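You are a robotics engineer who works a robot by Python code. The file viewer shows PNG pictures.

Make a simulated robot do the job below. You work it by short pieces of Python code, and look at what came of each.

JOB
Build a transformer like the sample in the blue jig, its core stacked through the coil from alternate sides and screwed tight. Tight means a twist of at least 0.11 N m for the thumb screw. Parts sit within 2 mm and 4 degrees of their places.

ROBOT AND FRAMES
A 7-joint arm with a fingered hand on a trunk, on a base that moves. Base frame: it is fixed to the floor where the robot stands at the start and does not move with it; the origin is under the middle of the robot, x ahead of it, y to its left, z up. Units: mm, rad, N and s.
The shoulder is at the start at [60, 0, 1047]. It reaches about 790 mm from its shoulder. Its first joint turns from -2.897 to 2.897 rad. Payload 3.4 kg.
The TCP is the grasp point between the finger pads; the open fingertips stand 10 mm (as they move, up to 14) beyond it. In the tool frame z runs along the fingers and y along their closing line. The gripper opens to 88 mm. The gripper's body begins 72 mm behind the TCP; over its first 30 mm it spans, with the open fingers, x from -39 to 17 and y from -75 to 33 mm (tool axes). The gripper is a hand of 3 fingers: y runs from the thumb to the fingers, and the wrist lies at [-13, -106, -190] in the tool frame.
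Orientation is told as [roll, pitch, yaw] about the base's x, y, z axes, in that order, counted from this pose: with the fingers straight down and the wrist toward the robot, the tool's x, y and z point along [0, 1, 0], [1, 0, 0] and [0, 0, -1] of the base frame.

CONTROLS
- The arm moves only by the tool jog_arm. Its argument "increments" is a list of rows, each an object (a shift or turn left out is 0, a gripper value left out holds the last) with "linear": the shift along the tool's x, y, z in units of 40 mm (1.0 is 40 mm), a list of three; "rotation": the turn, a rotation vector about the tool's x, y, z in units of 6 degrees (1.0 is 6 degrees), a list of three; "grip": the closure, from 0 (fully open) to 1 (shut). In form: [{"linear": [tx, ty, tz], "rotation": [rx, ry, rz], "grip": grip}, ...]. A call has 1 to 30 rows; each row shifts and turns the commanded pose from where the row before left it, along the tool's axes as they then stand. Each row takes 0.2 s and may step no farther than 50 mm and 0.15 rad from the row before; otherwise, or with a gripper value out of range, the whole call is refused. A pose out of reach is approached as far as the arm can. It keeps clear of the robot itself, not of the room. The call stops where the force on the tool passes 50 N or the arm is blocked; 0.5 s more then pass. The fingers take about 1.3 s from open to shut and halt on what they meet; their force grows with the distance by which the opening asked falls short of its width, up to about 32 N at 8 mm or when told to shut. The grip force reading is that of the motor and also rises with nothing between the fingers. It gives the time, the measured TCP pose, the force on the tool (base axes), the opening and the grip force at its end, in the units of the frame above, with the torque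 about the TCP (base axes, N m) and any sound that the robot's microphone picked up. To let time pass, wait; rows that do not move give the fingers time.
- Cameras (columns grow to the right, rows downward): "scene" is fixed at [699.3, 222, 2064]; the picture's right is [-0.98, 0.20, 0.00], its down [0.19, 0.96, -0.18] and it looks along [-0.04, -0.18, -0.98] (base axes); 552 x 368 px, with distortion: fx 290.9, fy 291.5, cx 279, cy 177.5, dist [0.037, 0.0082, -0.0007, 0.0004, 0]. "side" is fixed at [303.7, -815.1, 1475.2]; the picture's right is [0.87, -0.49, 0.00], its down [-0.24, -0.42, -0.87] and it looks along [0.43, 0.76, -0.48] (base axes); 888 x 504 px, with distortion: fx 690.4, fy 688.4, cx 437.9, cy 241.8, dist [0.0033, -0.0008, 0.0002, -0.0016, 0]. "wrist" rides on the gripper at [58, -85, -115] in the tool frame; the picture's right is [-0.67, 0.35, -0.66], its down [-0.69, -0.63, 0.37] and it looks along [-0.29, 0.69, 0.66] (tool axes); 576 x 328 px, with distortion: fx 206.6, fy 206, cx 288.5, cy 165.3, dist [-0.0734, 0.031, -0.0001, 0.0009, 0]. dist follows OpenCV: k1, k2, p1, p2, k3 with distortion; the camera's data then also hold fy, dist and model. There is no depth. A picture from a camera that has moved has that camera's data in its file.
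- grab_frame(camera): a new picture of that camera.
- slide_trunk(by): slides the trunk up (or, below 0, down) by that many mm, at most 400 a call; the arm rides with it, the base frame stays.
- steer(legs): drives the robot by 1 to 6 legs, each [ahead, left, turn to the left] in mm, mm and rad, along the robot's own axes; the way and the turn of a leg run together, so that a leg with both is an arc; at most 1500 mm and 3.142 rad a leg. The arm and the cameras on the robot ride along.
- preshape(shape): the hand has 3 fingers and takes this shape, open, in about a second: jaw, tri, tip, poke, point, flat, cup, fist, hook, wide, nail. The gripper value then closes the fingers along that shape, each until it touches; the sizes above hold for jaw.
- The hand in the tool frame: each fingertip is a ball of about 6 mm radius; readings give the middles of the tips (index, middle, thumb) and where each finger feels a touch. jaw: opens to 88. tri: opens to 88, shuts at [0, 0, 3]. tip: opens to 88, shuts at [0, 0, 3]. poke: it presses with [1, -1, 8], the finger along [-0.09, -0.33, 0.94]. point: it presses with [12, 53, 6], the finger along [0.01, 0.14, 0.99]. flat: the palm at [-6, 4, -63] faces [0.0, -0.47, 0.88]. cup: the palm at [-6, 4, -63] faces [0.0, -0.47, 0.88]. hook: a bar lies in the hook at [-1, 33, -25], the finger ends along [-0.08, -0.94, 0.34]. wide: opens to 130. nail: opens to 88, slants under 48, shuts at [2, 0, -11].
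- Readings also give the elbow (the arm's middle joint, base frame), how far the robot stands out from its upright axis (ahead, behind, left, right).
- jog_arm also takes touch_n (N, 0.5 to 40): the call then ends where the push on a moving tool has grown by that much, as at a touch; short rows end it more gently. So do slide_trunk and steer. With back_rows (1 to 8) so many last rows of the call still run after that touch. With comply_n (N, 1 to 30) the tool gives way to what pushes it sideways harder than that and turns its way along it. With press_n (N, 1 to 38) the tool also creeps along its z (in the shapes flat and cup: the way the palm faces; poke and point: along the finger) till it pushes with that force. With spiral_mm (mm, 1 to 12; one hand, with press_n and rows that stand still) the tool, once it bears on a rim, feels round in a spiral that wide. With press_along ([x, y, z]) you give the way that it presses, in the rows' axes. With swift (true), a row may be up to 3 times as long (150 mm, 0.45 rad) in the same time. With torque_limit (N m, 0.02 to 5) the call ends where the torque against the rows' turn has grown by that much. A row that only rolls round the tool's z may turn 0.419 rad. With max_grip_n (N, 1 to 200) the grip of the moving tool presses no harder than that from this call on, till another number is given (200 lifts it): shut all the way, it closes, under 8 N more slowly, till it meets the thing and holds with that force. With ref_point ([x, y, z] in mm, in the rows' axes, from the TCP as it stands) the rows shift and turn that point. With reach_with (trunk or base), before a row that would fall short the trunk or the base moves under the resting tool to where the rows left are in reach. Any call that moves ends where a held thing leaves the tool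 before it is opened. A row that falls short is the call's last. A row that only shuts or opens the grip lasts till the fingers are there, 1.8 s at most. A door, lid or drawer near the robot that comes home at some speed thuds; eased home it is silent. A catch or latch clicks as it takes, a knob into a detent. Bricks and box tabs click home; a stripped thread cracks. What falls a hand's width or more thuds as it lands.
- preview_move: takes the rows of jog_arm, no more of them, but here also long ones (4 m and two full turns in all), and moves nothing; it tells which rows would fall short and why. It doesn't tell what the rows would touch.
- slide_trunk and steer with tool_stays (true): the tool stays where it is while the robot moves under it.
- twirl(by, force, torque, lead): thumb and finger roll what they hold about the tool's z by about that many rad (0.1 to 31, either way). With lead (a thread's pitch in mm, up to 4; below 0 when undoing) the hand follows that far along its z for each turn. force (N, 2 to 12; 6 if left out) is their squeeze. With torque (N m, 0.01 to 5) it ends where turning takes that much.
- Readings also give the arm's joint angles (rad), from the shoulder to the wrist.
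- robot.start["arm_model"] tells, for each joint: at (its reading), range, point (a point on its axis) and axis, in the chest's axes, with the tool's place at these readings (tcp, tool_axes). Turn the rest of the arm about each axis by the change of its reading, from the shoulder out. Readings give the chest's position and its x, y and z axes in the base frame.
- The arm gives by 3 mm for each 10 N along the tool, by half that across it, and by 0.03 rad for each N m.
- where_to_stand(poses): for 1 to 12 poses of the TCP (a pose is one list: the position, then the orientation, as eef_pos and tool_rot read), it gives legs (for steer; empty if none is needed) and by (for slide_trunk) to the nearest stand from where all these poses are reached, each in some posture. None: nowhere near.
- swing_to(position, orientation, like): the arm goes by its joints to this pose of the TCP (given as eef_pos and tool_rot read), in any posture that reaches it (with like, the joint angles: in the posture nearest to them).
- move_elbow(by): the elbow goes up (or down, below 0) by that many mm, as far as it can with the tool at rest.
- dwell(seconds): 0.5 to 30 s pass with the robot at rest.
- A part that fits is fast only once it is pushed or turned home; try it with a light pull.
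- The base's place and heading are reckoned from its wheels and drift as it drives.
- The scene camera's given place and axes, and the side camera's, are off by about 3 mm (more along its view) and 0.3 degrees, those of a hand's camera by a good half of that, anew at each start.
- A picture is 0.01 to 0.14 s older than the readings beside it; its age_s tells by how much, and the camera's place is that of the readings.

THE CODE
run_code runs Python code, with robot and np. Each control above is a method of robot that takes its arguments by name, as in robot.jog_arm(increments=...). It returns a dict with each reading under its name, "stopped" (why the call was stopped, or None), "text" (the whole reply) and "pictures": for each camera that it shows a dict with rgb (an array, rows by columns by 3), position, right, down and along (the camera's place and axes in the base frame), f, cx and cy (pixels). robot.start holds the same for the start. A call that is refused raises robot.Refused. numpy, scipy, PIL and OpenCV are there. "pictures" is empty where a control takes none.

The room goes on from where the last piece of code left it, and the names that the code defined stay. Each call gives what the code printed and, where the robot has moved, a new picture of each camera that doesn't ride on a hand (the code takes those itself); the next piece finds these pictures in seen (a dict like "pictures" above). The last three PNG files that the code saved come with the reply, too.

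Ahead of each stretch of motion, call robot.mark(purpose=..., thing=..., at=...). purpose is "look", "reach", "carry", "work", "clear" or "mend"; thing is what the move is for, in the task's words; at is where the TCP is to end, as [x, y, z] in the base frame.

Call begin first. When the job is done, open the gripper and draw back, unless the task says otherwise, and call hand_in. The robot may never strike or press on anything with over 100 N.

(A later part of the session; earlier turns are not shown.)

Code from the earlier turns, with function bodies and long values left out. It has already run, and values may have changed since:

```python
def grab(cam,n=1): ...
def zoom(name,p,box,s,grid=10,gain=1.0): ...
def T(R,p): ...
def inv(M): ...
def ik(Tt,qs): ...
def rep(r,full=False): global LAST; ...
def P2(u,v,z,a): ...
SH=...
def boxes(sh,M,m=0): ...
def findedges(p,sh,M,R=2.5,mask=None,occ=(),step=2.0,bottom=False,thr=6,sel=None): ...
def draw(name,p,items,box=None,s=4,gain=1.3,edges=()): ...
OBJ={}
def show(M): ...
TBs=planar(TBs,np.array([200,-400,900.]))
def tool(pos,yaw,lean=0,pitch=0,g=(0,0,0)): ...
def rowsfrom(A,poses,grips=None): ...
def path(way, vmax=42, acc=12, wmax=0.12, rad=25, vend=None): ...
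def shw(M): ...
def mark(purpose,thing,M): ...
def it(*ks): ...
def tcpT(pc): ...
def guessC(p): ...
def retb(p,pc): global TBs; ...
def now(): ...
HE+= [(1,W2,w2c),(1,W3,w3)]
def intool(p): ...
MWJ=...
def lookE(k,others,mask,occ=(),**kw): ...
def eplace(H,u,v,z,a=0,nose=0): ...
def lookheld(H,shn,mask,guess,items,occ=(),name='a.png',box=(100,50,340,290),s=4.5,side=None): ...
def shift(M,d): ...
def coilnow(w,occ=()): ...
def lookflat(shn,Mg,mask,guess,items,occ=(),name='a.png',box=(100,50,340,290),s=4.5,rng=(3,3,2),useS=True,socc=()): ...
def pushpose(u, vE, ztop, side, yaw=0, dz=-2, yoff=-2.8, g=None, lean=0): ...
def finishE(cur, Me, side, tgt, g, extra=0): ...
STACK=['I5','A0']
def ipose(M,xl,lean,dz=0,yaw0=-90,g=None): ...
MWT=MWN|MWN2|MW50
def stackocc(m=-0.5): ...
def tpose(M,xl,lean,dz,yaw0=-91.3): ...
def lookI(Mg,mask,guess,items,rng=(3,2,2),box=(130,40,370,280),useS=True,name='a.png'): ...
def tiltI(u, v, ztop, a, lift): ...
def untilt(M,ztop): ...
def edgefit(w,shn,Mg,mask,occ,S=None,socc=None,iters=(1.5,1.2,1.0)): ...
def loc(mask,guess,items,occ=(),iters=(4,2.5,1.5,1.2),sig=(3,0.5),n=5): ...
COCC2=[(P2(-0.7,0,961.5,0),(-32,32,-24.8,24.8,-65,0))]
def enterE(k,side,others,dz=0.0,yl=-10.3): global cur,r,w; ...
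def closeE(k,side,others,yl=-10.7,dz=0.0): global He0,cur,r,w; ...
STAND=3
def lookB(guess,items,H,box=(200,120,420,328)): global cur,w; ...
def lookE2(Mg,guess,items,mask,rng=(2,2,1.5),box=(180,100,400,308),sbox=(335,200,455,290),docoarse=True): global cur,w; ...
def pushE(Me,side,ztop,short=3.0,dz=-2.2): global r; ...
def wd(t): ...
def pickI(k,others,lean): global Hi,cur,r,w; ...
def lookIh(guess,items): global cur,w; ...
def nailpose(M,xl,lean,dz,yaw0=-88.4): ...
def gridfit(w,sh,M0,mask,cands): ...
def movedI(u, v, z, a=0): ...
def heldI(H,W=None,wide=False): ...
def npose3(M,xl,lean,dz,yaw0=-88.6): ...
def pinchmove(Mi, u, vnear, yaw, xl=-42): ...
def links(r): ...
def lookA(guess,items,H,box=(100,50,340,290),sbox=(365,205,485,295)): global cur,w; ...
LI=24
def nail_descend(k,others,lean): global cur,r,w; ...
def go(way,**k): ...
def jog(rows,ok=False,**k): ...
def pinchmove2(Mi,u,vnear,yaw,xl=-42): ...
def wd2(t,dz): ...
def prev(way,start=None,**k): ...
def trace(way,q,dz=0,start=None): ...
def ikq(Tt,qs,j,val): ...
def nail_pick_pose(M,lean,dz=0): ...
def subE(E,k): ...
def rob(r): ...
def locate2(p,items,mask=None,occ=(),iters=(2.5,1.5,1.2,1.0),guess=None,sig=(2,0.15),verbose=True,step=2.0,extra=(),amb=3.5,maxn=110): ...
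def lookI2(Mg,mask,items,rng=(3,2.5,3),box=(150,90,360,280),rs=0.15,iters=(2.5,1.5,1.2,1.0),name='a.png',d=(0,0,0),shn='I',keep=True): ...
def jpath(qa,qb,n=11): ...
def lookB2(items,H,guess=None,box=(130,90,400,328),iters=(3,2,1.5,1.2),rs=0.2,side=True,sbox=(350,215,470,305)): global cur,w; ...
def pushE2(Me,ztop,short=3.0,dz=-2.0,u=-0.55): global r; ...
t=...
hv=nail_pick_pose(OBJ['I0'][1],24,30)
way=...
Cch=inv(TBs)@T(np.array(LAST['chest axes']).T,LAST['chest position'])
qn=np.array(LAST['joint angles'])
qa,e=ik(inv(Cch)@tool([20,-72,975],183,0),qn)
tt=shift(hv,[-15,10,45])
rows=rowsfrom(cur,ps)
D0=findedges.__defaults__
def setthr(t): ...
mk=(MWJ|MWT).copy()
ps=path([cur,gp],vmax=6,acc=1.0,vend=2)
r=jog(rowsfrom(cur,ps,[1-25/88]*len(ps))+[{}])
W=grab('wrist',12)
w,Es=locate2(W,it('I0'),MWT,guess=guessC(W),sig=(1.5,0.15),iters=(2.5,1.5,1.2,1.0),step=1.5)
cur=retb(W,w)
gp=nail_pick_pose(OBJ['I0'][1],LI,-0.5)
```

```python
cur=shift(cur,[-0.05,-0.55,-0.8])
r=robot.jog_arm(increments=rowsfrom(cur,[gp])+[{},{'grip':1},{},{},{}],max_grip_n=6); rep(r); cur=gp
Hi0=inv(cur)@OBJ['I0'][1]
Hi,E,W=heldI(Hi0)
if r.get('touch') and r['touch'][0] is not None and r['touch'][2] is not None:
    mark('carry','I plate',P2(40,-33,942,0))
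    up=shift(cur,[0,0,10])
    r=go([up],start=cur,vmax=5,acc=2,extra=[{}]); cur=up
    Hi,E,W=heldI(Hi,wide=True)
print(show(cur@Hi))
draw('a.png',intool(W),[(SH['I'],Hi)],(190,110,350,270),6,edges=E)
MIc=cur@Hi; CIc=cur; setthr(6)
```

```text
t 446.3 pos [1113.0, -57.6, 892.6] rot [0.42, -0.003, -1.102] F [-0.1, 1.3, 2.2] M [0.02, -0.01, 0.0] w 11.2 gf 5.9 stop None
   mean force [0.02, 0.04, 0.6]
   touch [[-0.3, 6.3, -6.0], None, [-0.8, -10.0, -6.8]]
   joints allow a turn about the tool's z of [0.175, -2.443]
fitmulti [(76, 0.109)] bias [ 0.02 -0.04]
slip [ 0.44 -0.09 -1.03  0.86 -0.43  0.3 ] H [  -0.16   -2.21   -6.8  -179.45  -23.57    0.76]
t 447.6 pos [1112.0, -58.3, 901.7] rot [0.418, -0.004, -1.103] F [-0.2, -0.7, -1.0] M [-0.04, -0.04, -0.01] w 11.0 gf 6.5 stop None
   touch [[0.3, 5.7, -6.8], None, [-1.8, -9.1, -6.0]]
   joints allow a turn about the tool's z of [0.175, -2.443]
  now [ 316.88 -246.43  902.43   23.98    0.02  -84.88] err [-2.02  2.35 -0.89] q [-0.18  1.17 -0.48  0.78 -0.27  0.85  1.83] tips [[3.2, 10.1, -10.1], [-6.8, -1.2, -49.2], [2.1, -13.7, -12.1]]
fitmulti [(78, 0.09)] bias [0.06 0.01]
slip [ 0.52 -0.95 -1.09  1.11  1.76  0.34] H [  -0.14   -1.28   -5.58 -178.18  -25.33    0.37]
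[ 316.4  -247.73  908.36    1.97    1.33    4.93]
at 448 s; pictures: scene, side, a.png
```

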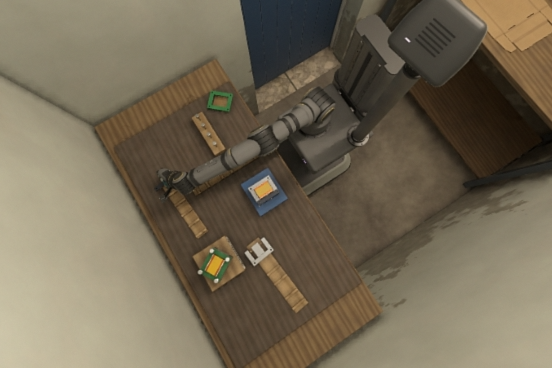

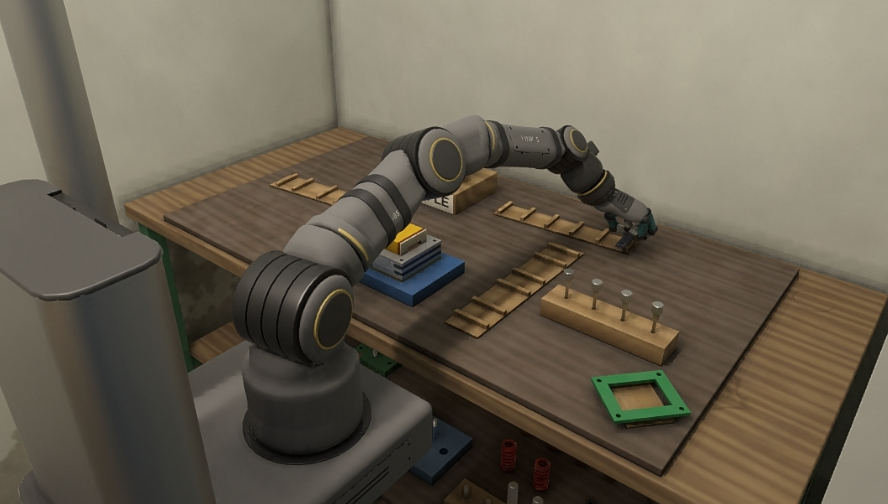

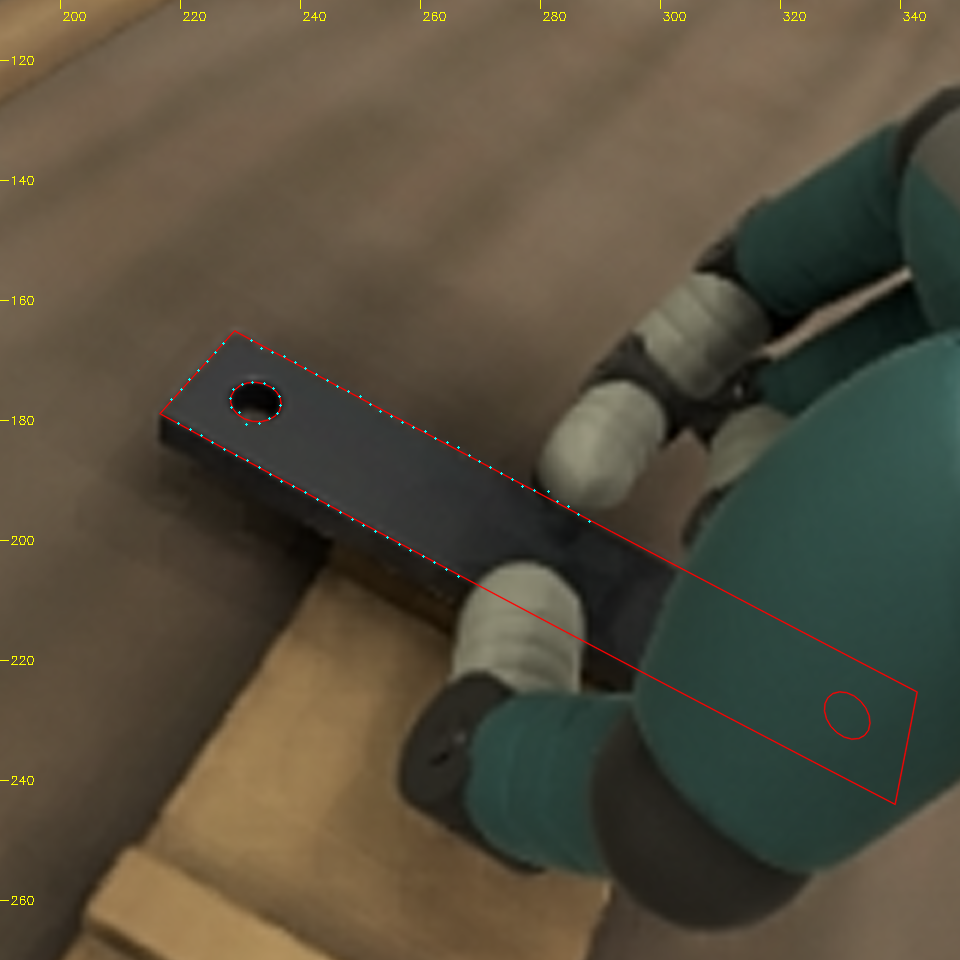

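```python
way=[movedI(*p) for p in [(305,-236,918,8),(245,-178,935,50),(150,-108,952,115),(70,-68,959,170),(42,-41,958,180)]]
ps=path([cur]+way,vmax=26,acc=4.8,vend=3.4,wmax=0.136); rows=rowsfrom(cur,ps); print(len(rows))
pv=robot.preview_move(increments=rows[:30])['text']; print(pv)
if len(rows)<=30 and pv.startswith('every'):
    r=jog(rows); cur=way[-1]; print(r['joint angles'])
    W=grab('wrist',8)
    Hi,E,W=heldI(Hi,W,wide=True)
    w,Es=locate2(W,it('J','B1','I1','B0'),MWT,occ=COCC2+stackocc()+boxes(SH['I'],cur@Hi,2),guess=guessC(W),sig=(4,0.3),iters=(6,4,2.5,1.5,1.2)); c=tcpT(w); print('tcp',shw(c),'cmd',shw(cur),'now',shw(now())); print('I',show(c@Hi))
    draw('a.png',w,it('J','B1','I1','B0')+[(SH['I'],c@Hi)],(130,60,420,310),4.2,edges=Es+E)
```

```text
30
every row is in reach
fingertips at the last pose, as now bent (base frame): [[772.0, 44.0, 960.0], [800.0, 43.0, 992.0], [783.0, 23.0, 962.0]]
t 454.0 pos [774.1, 34.2, 949.5] rot [0.413, 0.004, 1.951] F [-0.8, 0.2, -0.7] M [0.01, -0.01, -0.02] w 9.9 gf 5.9 stop None
   touch [[-0.3, 4.7, -6.5], None, [-1.2, -11.0, -4.7]]
   joints allow a turn about the tool's z of [3.491, -0.873]
[0.827, 1.229, 1.435, 1.501, -0.464, 1.401, -0.909]
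fitmulti [(77, 0.101)] bias [-0.03 -0.16]
slip [ 0.45  0.86 -1.44 -6.99  1.01  2.39] H [ -0.33  -2.18  -4.11 175.98 -26.24  -2.34]
locate2 [(69, 0.05), (58, 0.07), (6, 0.06)] bias [ 0.01 -0.  ] dpos [ 0.96 -0.82 -0.21] drot [ 0.   -0.18  0.01]
tcp [ 40.15 -39.22 951.38  23.51   0.36  90.22] cmd [ 39.59 -39.74 952.96  24.     0.    90.33] now [ 38.79 -38.41 951.57  23.69   0.36  90.21]
I [  42.1   -41.37  955.03   -4.59    2.73 -177.67]
at 454 s; pictures: scene, side, a.png
```

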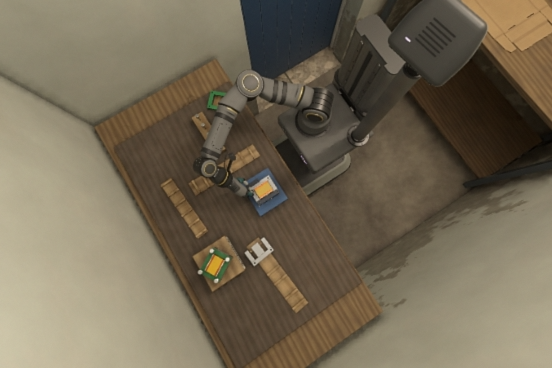

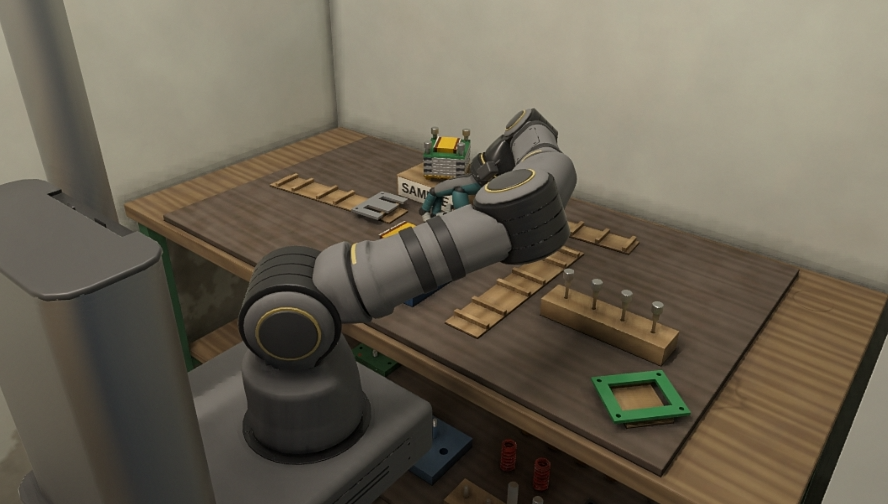

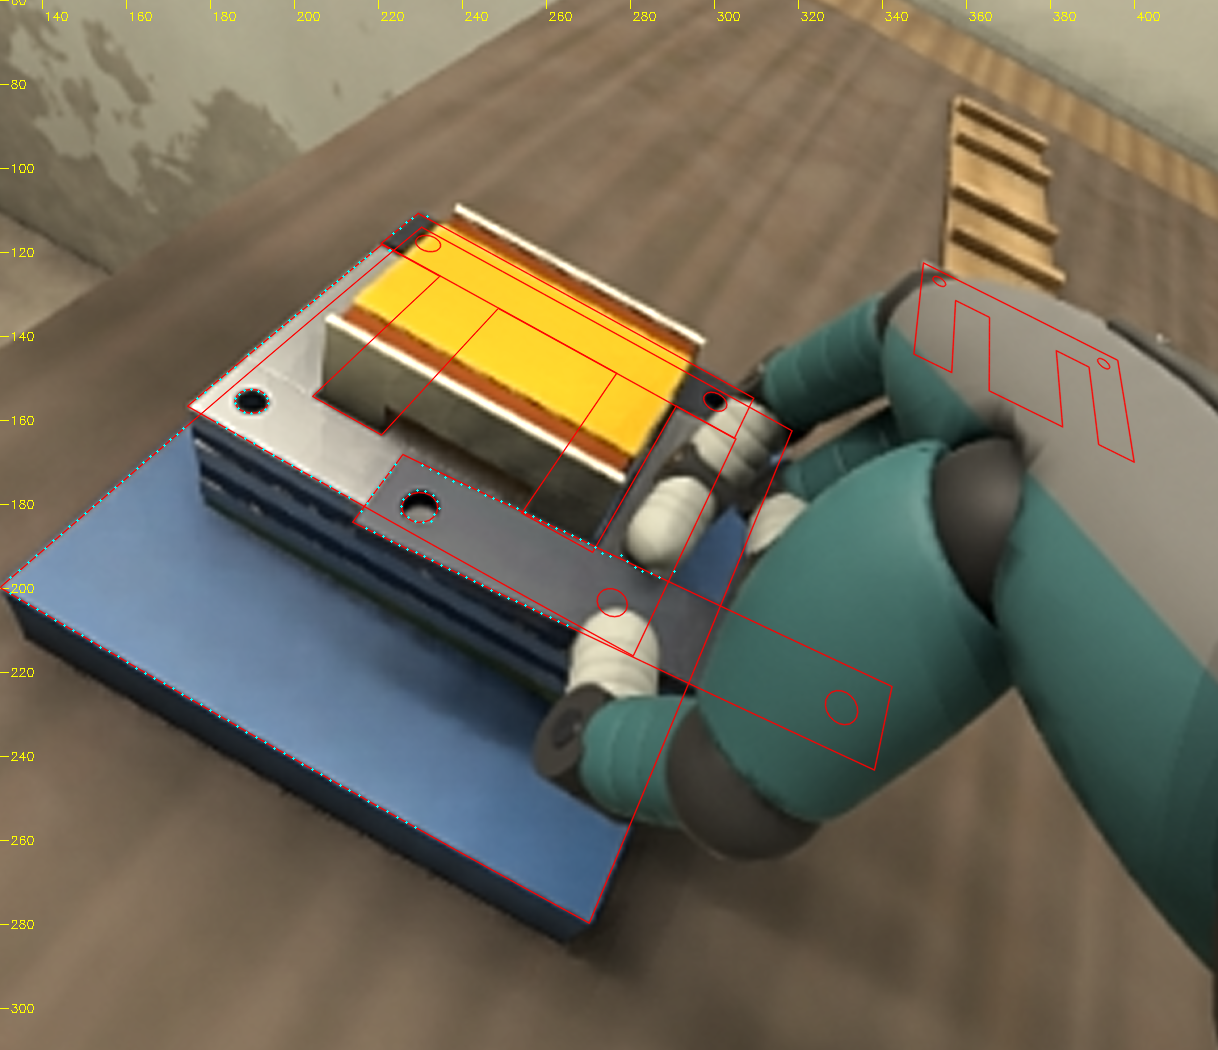

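```python
cur=retb(W,w); HE.append((STAND,W,w)); MIc=cur@Hi; CIc=cur
way=[movedI(39.6,-33.7,951.5,182),movedI(39.4,-33.6,946.0,182)]
r=go(way,start=cur,vmax=4,acc=1.5,rad=2,extra=[{}]); cur=way[-1]
cur,Mi,w=lookI2(P2(39.4,-33.6,945.7,182),MWT,('J','B1','I1'),rng=(2,2,5),box=(150,110,360,280))
```

```text
t 455.4 pos [770.0, 39.6, 940.5] rot [0.414, 0.004, 1.951] F [0.4, -0.1, -0.6] M [-0.02, -0.01, -0.06] w 10.0 gf 5.9 stop None
   touch [[0.1, 5.4, -5.0], None, [-0.8, -10.6, -5.4]]
   joints allow a turn about the tool's z of [3.491, -0.873]
  now [ 37.84 -30.62 942.85  23.67   0.31  90.15] err [0.38 0.81 0.5 ] q [ 0.82  1.23  1.42  1.52 -0.47  1.37 -0.9 ] tips [[3.2, 9.8, -10.5], [-6.8, -1.2, -49.2], [3.1, -14.1, -12.5]]
guess [ 37.84 -30.62 942.85  23.67   0.31  90.15]
locate2 [(78, 0.08), (65, 0.07), (10, 0.38)] bias [ 0.01 -0.01] dpos [-1.04 -0.67 -0.13] drot [-0.02 -0.04  0.01]
tcp [ 36.89 -31.33 942.7   23.63   0.33  90.17]
fitmulti [(72, 0.076)] bias [-0.32  0.07]
flat [  38.95  -31.71  945.7     0.      0.   -177.49] | 6dof [  38.4   -30.93  944.37    0.99    1.23 -178.51]
near [ 80.91 -29.87 945.7 ] far [ -3.01 -33.55 945.7 ] GN3 [-0.57  1.61  1.18]
at 455 s; pictures: scene, side, a.png
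```

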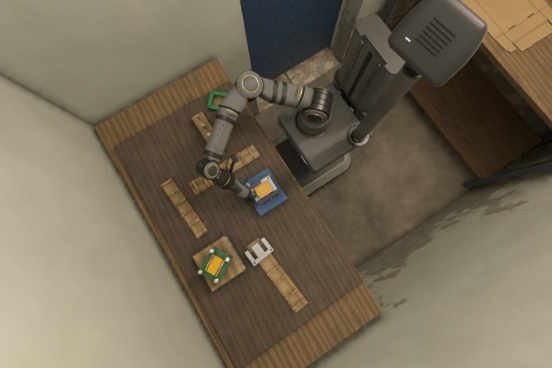

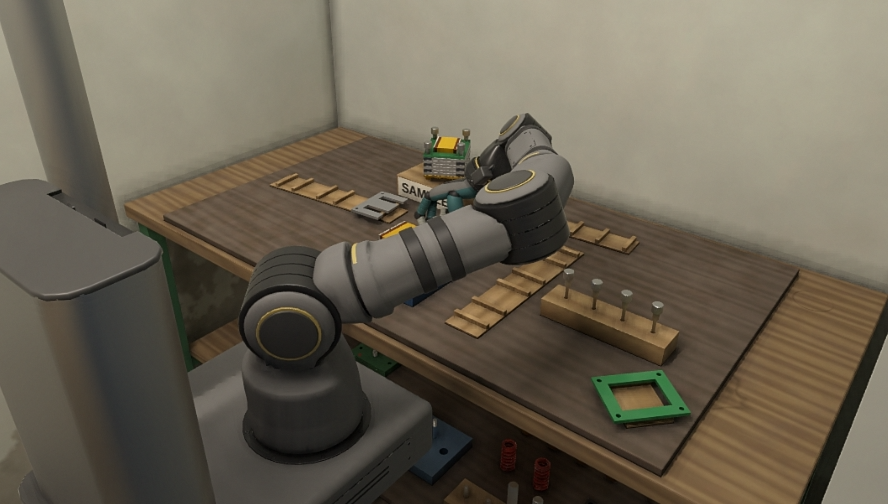

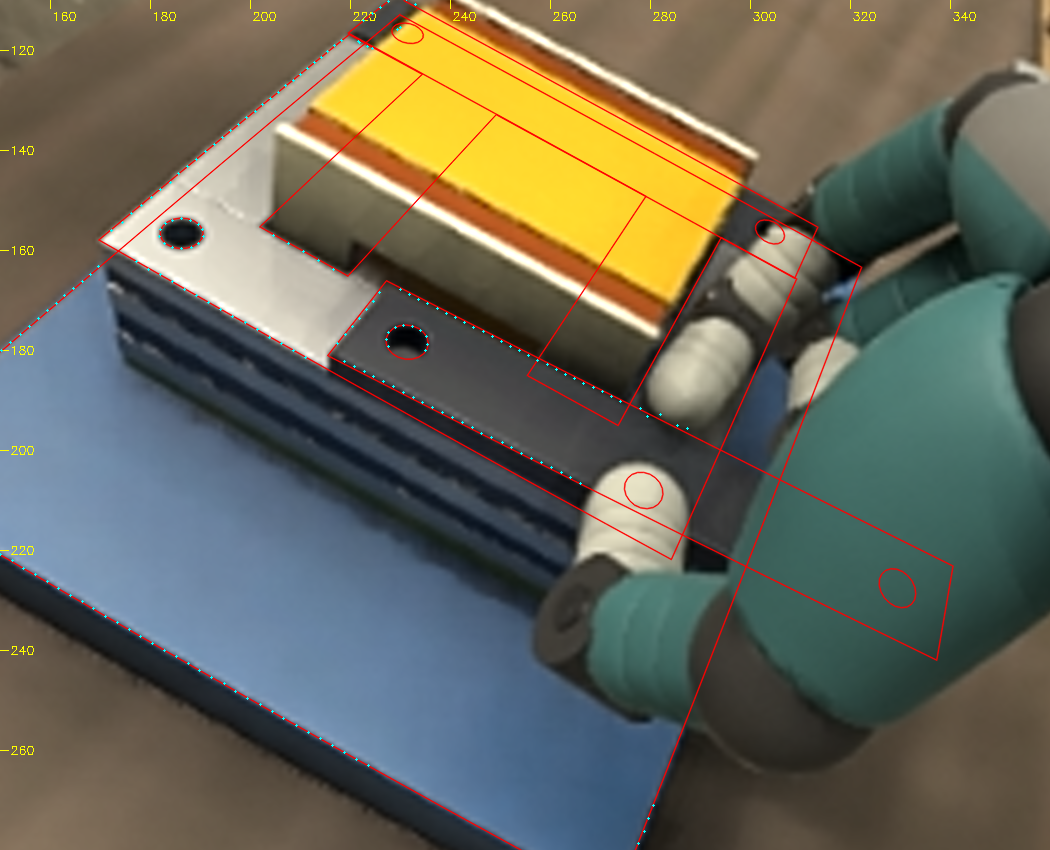

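```python
Mg=P2(39.1,-32.4,945.55,182)
t=npose3(Mg,-42,13,-1.3,yaw0=-89); mark('reach','I plate',t)
ps=path([cur,shift(cur,[3,0,0.3]),t],vmax=14,acc=4,rad=3)
rows=[{'grip':1-26/88},{}]+rowsfrom(cur,ps)+[{}]
r=jog(rows,ok=True); 
if r['stopped']: print(r['text'])
else:
    cur,Mi,w=lookI2(Mg,MWT,('J','B1','I1','B0'),rng=(3,3,4),box=(120,50,370,280))
```

```text
t 458.6 pos [808.1, 57.4, 937.6] rot [0.23, -0.005, 1.998] F [0.0, 0.2, -0.9] M [-0.01, -0.01, -0.01] w 25.7 gf 0.1 stop None
   joints allow a turn about the tool's z of [3.665, -0.873]
guess [ 78.97 -31.29 938.63  13.2   -0.14  92.88]
locate2 [(135, 0.06), (93, 0.16), (33, 0.32), (46, 0.16)] bias [0.03 0.01] dpos [-0.37  1.64  0.8 ] drot [-0.02 -0.15 -0.05]
tcp [ 78.99 -29.73 939.46  13.05  -0.11  92.83]
fitmulti [(128, 0.038)] bias [-0.08  0.01]
flat [ 39.33 -33.5  945.55   0.     0.   179.77] | 6dof [ 39.44 -33.81 945.99  -0.09   0.19 179.64]
near [ 81.33 -33.67 945.55] far [ -2.66 -33.33 945.55] GN3 [-41.63  -2.02  -1.51]
at 459 s; pictures: scene, side, a.png
```

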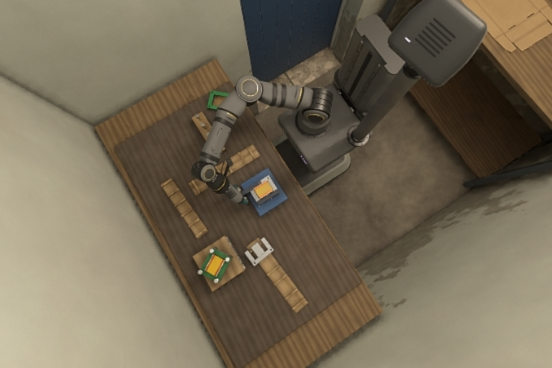

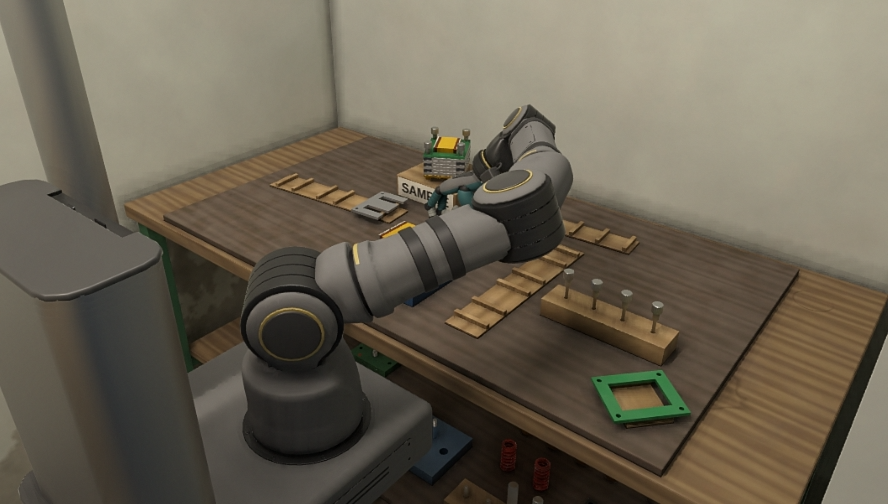

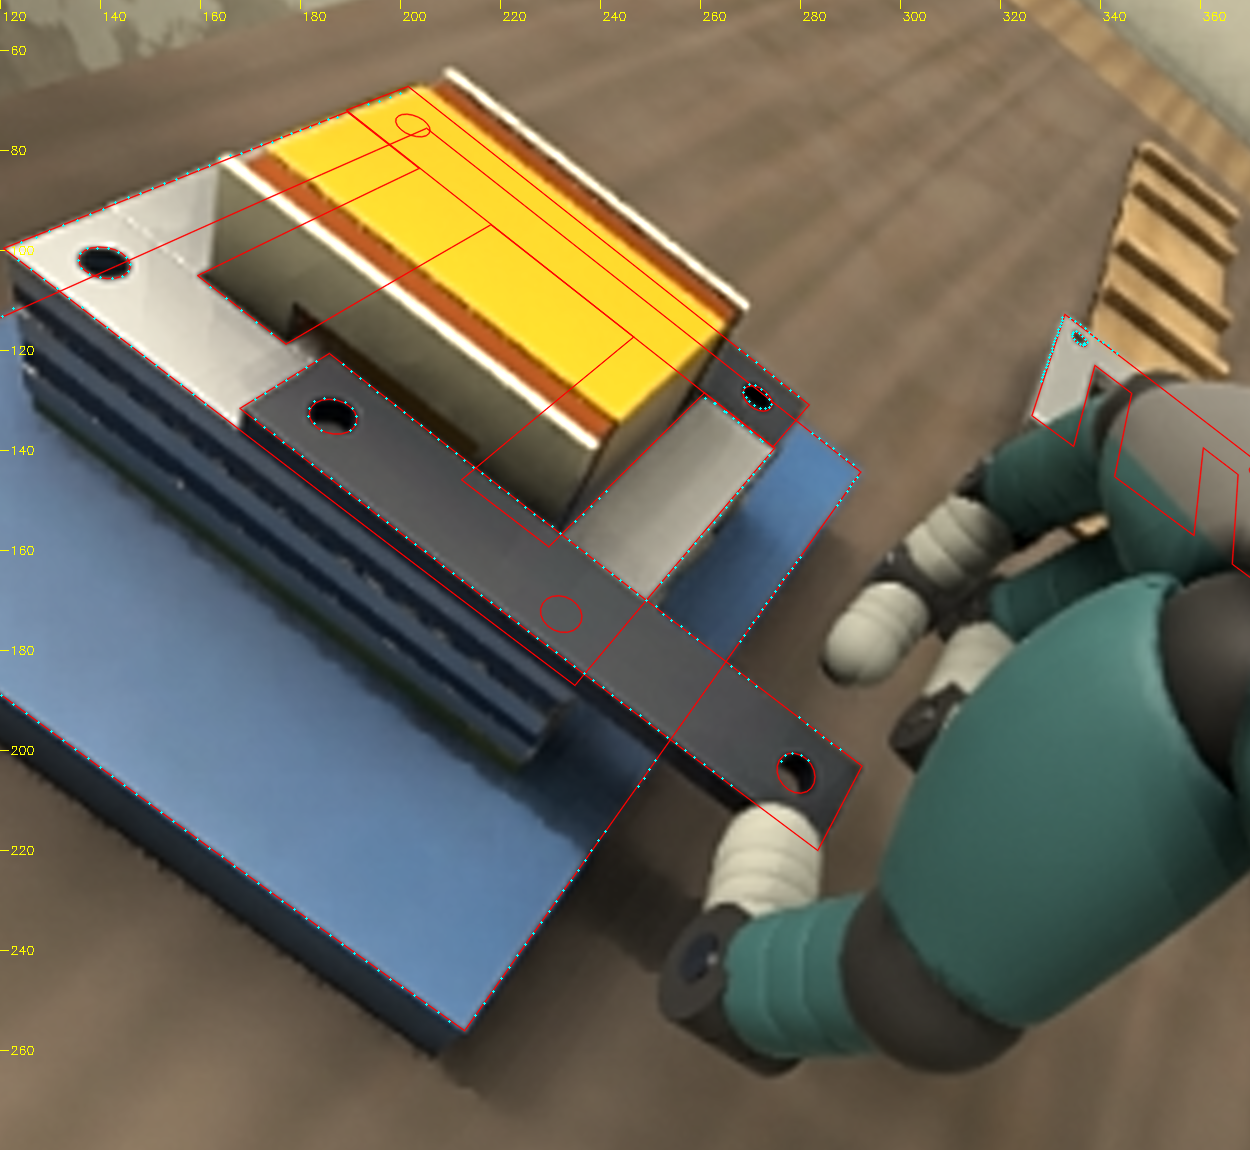

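```python
WKEEP=[w]
zoom('b.png',w,(160,95,245,165),14,gain=2.0)
mark('work','I plate',pinchmove2(Mi,-0.45,-31.9,180))
r=jog([{'grip':1},{},{}],max_grip_n=4.5)
cur,Mi,w=lookI2(Mi@P2(0,0,0,1),MWT,('J','B1','I1','B0'),rng=(2,2,3),box=(120,50,370,280))
t=pinchmove2(Mi,6.5,-32.5,180.3); Mg=t@inv(cur)@Mi; print(shw(t)-shw(cur))
r=go([t],start=cur,vmax=8,acc=2,extra=[{}])
cur,Mi,w=lookI2(Mg,MWT,('J','B1','I1','B0'),box=(130,90,360,300))
```

```text
t 460.3 pos [808.0, 57.8, 937.7] rot [0.23, -0.005, 1.998] F [-0.2, 0.3, 1.2] M [-0.03, 0.01, -0.05] w 8.6 gf 4.3 stop None
   mean force [-0.06, 0.07, 0.21]
   touch [[-1.0, 5.3, -4.9], None, [-1.0, -11.2, -5.1]]
   joints allow a turn about the tool's z of [3.665, -0.873]
guess [ 79.01 -29.42 939.55  13.21  -0.14  92.83]
locate2 [(137, 0.07), (94, 0.13), (33, 0.34), (46, 0.2)] bias [0.03 0.  ] dpos [-0.29  0.13 -0.04] drot [-0.05 -0.15 -0.01]
tcp [ 79.06 -29.39 939.5   13.05  -0.09  92.82]
fitmulti [(124, 0.057)] bias [-0.03 -0.09]
flat [  38.38  -32.95  945.55    0.      0.   -179.92] | 6dof [  39.13  -33.52  946.38   -0.07   -0.97 -179.22]
near [ 80.38 -32.89 945.55] far [ -3.62 -33.01 945.55] GN3 [-42.66  -1.59  -1.46]
[-31.9    0.39   0.    -0.     0.     0.22]
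t 462.3 pos [777.7, 47.0, 937.8] rot [0.228, -0.005, 1.998] F [1.2, 0.3, 2.6] M [0.01, 0.0, -0.01] w 8.7 gf 4.6 stop None
   touch [[-0.7, 6.0, -4.8], None, [-1.7, -10.3, -4.2]]
   joints allow a turn about the tool's z of [3.84, -1.047]
  now [ 46.17 -27.62 939.68  13.07  -0.08  92.84] err [-0.99  1.38  0.18] q [ 0.87  1.22  1.47  1.61 -0.55  1.26 -0.99] tips [[3.0, 9.2, -10.1], [-6.1, -2.2, -47.0], [0.4, -14.5, -11.4]]
guess [ 46.17 -27.62 939.68  13.07  -0.08  92.84]
locate2 [(78, 0.03), (31, 0.09), (15, 0.19)] bias [-0. -0.] dpos [ 0.78 -1.12  0.06] drot [-0.   -0.04  0.05]
tcp [ 46.97 -28.73 939.76  13.03  -0.07  92.89]
fitmulti [(133, 0.049)] bias [-0.16 -0.04]
flat [   7.54  -34.18  945.55    0.      0.   -176.82] | 6dof [   7.43  -33.94  945.19    0.34   -0.02 -176.8 ]
near [ 49.47 -31.85 945.55] far [-34.4  -36.51 945.55] GN3 [-41.55  -1.24  -1.2 ]
at 462 s; pictures: scene, side, b.png, a.png
```

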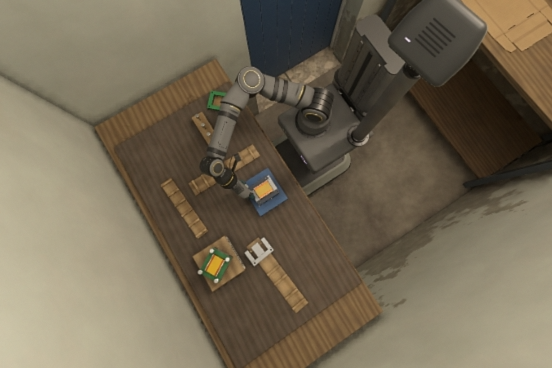

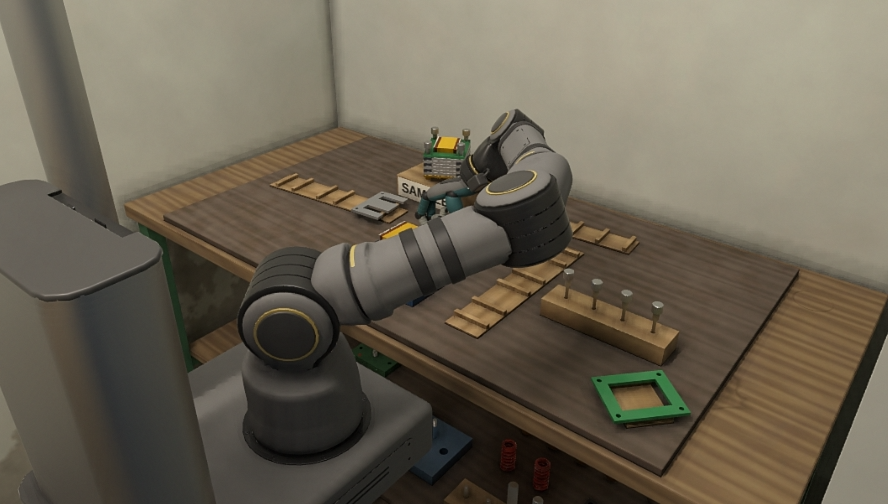

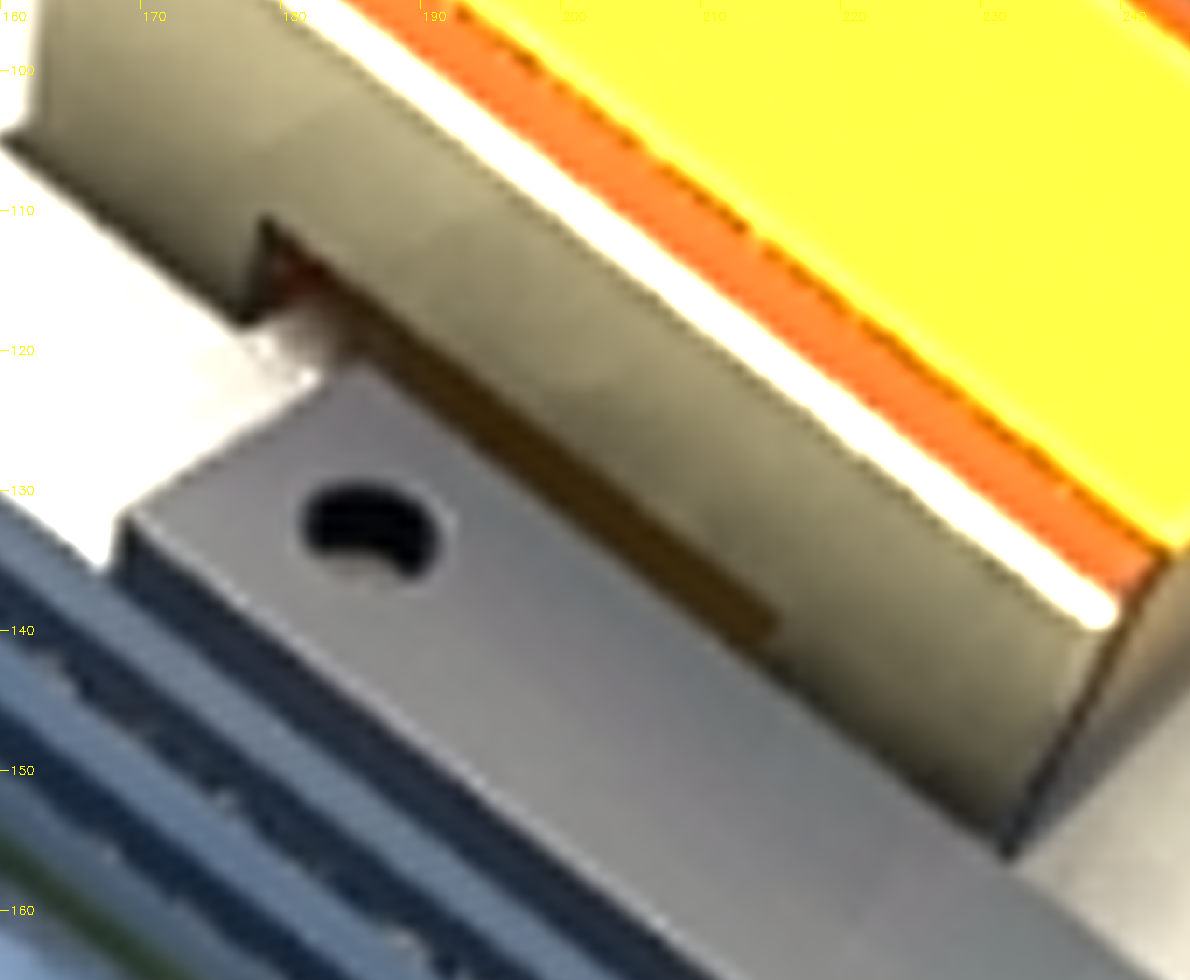

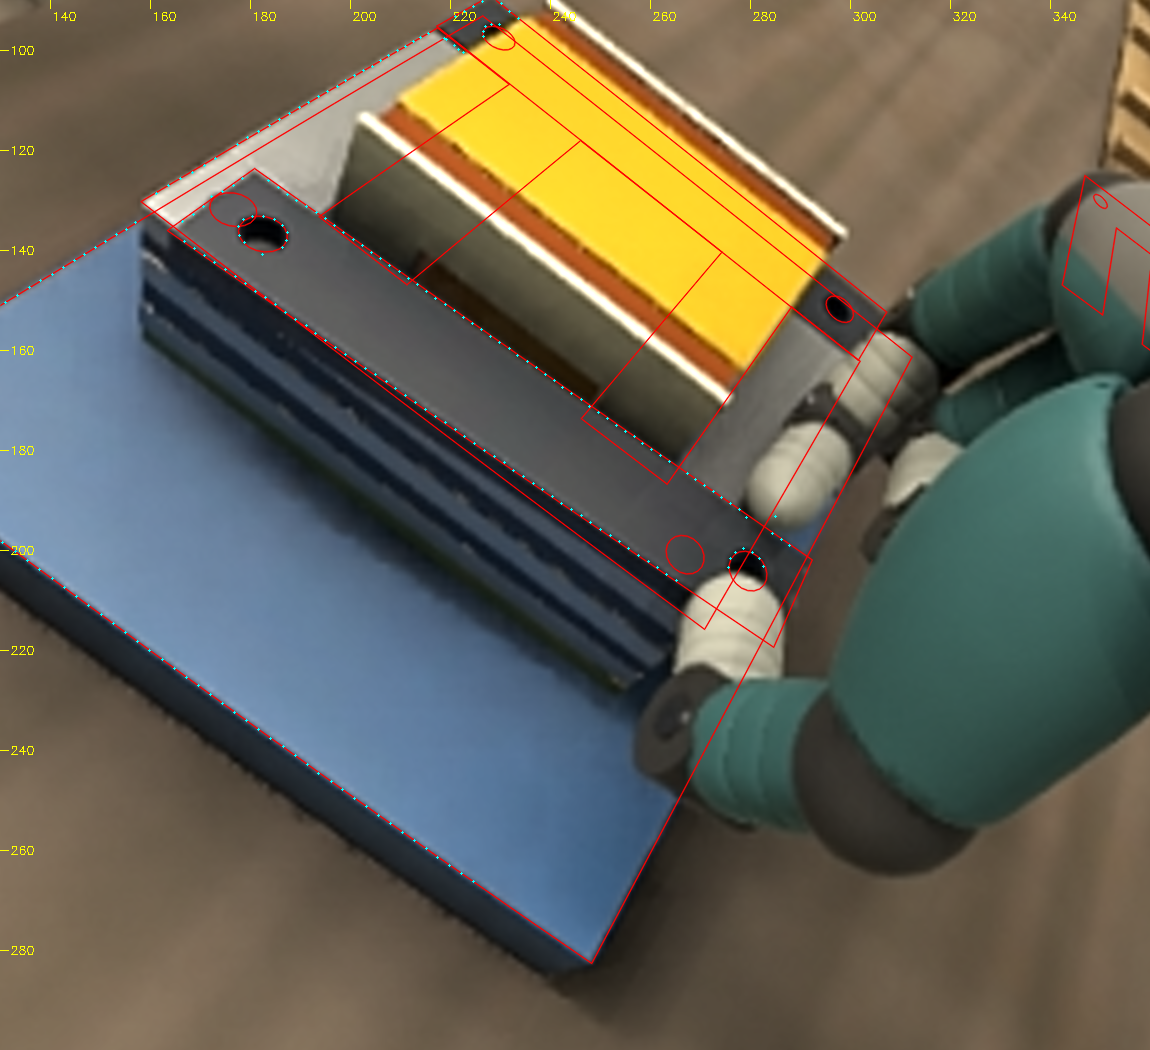

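```python
t=shift(pinchmove2(Mi,2.0,-32.3,178.8),[0,0,0.5]); print(shw(t)-shw(cur))
r=go([t],start=cur,vmax=2,acc=1.2,wmax=0.025,extra=[{}])
cur,Mi,w=lookI2(P2(2.0,-32.8,945.55,180.5),MWT,('J','B1','I1'),box=(130,90,360,300))
```

```text
[-5.23 -0.27  0.5  -0.   -0.   -4.38]
t 463.6 pos [772.8, 44.4, 938.4] rot [0.228, -0.005, 1.926] F [-0.1, -0.2, 2.3] M [-0.04, -0.02, 0.0] w 8.7 gf 4.7 stop None
   touch [[-1.1, 5.7, -5.0], None, [-2.5, -10.9, -4.8]]
   joints allow a turn about the tool's z of [3.84, -1.222]
  now [ 42.67 -29.42 939.57  13.06  -0.15  88.61] err [ 0.93 -0.43 -0.68] q [ 0.92  1.19  1.48  1.68 -0.54  1.19 -0.93] tips [[3.0, 9.2, -10.1], [-6.1, -2.2, -47.0], [0.4, -14.5, -11.4]]
guess [ 42.67 -29.42 939.57  13.06  -0.15  88.61]
locate2 [(74, 0.04), (3, 0.64), (18, 0.21)] bias [-0.  0.] dpos [-0.4   0.4  -0.07] drot [ 0.   -0.01  0.05]
tcp [ 42.22 -28.99 939.52  13.05  -0.15  88.66]
fitmulti [(133, 0.067)] bias [-0.14  0.06]
flat [  2.18 -32.23 945.55   0.     0.   179.72] | 6dof [   2.71  -32.22  945.54    2.16   -1.24 -179.41]
near [ 44.18 -32.44 945.55] far [-39.82 -32.03 945.55] GN3 [-41.87  -1.39  -1.44]
at 464 s; pictures: scene, side, a.png
```

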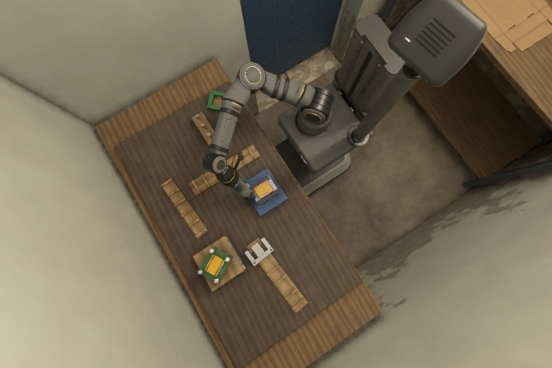

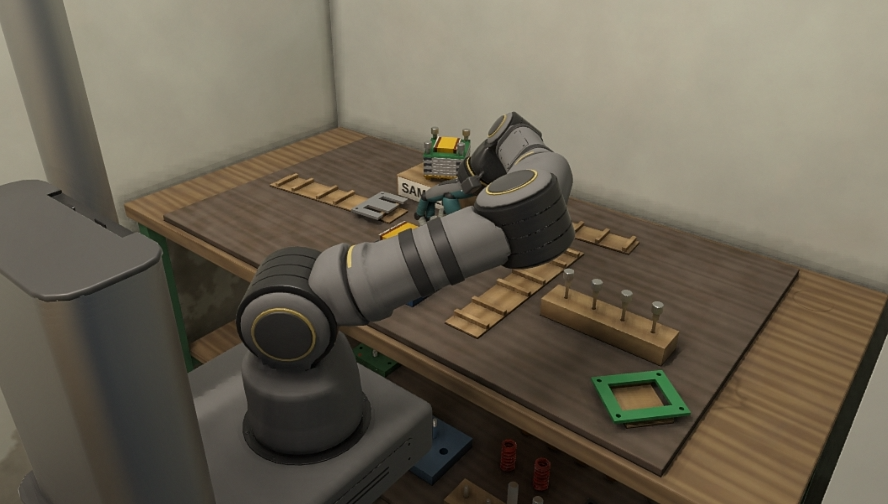

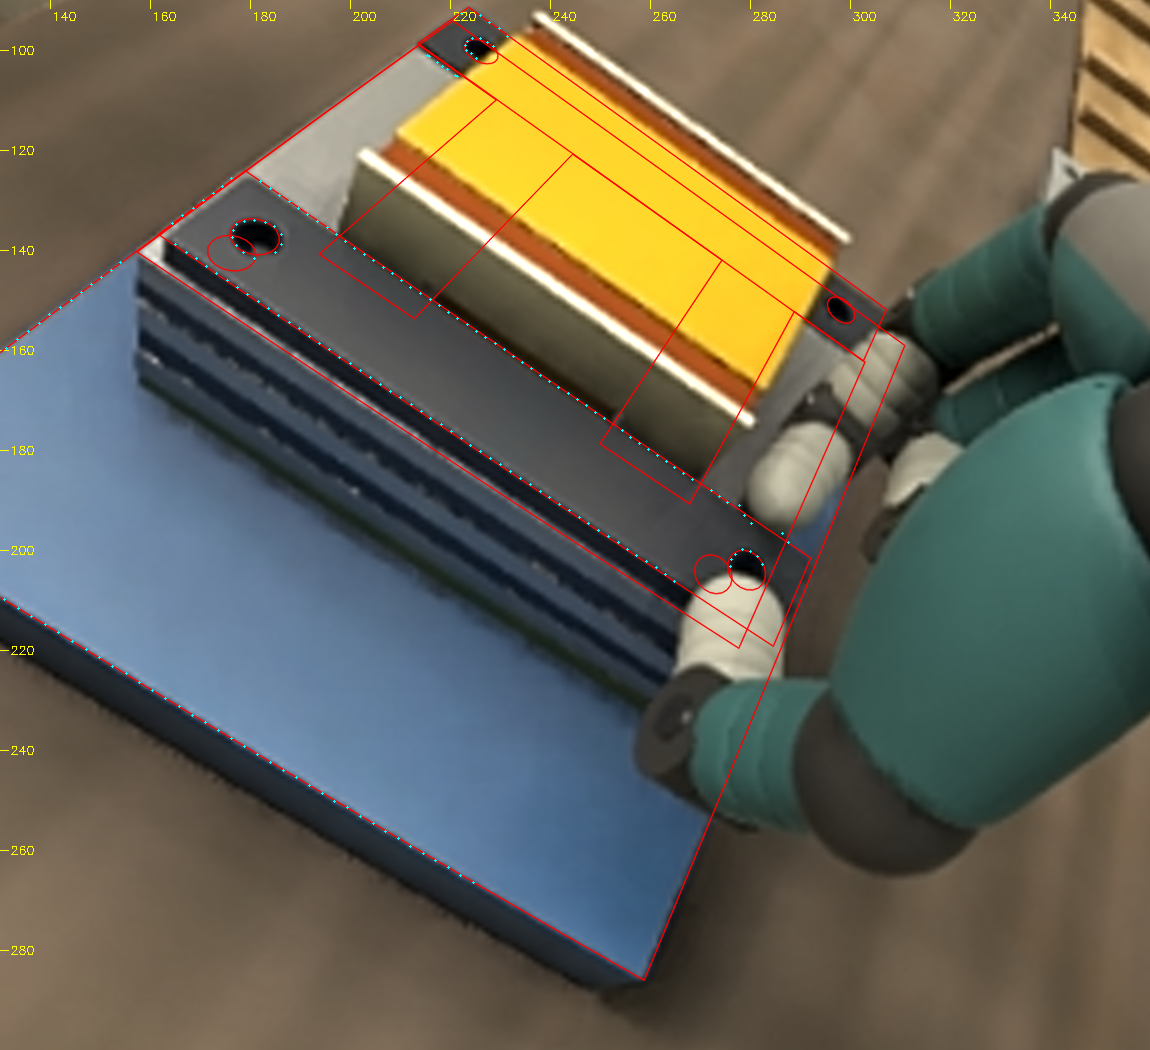

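```python
t=shift(pinchmove2(Mi,-0.4,-32.05,179.3),[0,0,0.7]); print(shw(t)-shw(cur))
r=go([t],start=cur,vmax=2,acc=1.2,wmax=0.025,extra=[{}])
cur,Mi,w=lookI2(P2(-0.3,-32.0,945.55,179.8),MWT,('J','B1','I1'),box=(130,90,360,300),rng=(1.5,1.5,1.5))
zoom('b.png',w,(150,115,230,185),12,gain=2.2)
```

```text
[-2.56  0.4   0.7   0.    0.   -0.42]
t 464.5 pos [769.4, 44.7, 938.4] rot [0.229, -0.004, 1.918] F [0.2, 0.1, 0.8] M [0.01, -0.02, 0.0] w 8.5 gf 4.3 stop None
   touch [[-1.7, 5.3, -4.9], None, [-1.6, -10.8, -5.5]]
   joints allow a turn about the tool's z of [4.014, -1.396]
  now [ 38.49 -29.06 940.29  13.06  -0.13  88.19] err [-1.17 -0.47  0.07] q [ 0.94  1.19  1.48  1.71 -0.54  1.18 -0.92] tips [[3.0, 9.2, -10.1], [-6.1, -2.2, -47.0], [0.4, -14.5, -11.4]]
guess [ 38.49 -29.06 940.29  13.06  -0.13  88.19]
locate2 [(75, 0.04), (3, 0.57), (19, 0.34)] bias [0. 0.] dpos [ 0.32 -0.18 -0.33] drot [-0.02 -0.02  0.01]
tcp [ 38.84 -29.28 939.94  13.04  -0.11  88.2 ]
fitmulti [(111, 0.046)] bias [-0.15 -0.05]
flat [ -0.86 -32.   945.55   0.     0.   179.2 ] | 6dof [ -0.9  -31.89 945.39   0.36  -0.07 179.23]
near [ 41.14 -32.59 945.55] far [-42.85 -31.42 945.55] GN3 [-41.51  -1.24  -1.02]
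at 464 s; pictures: scene, side, a.png, b.png
```

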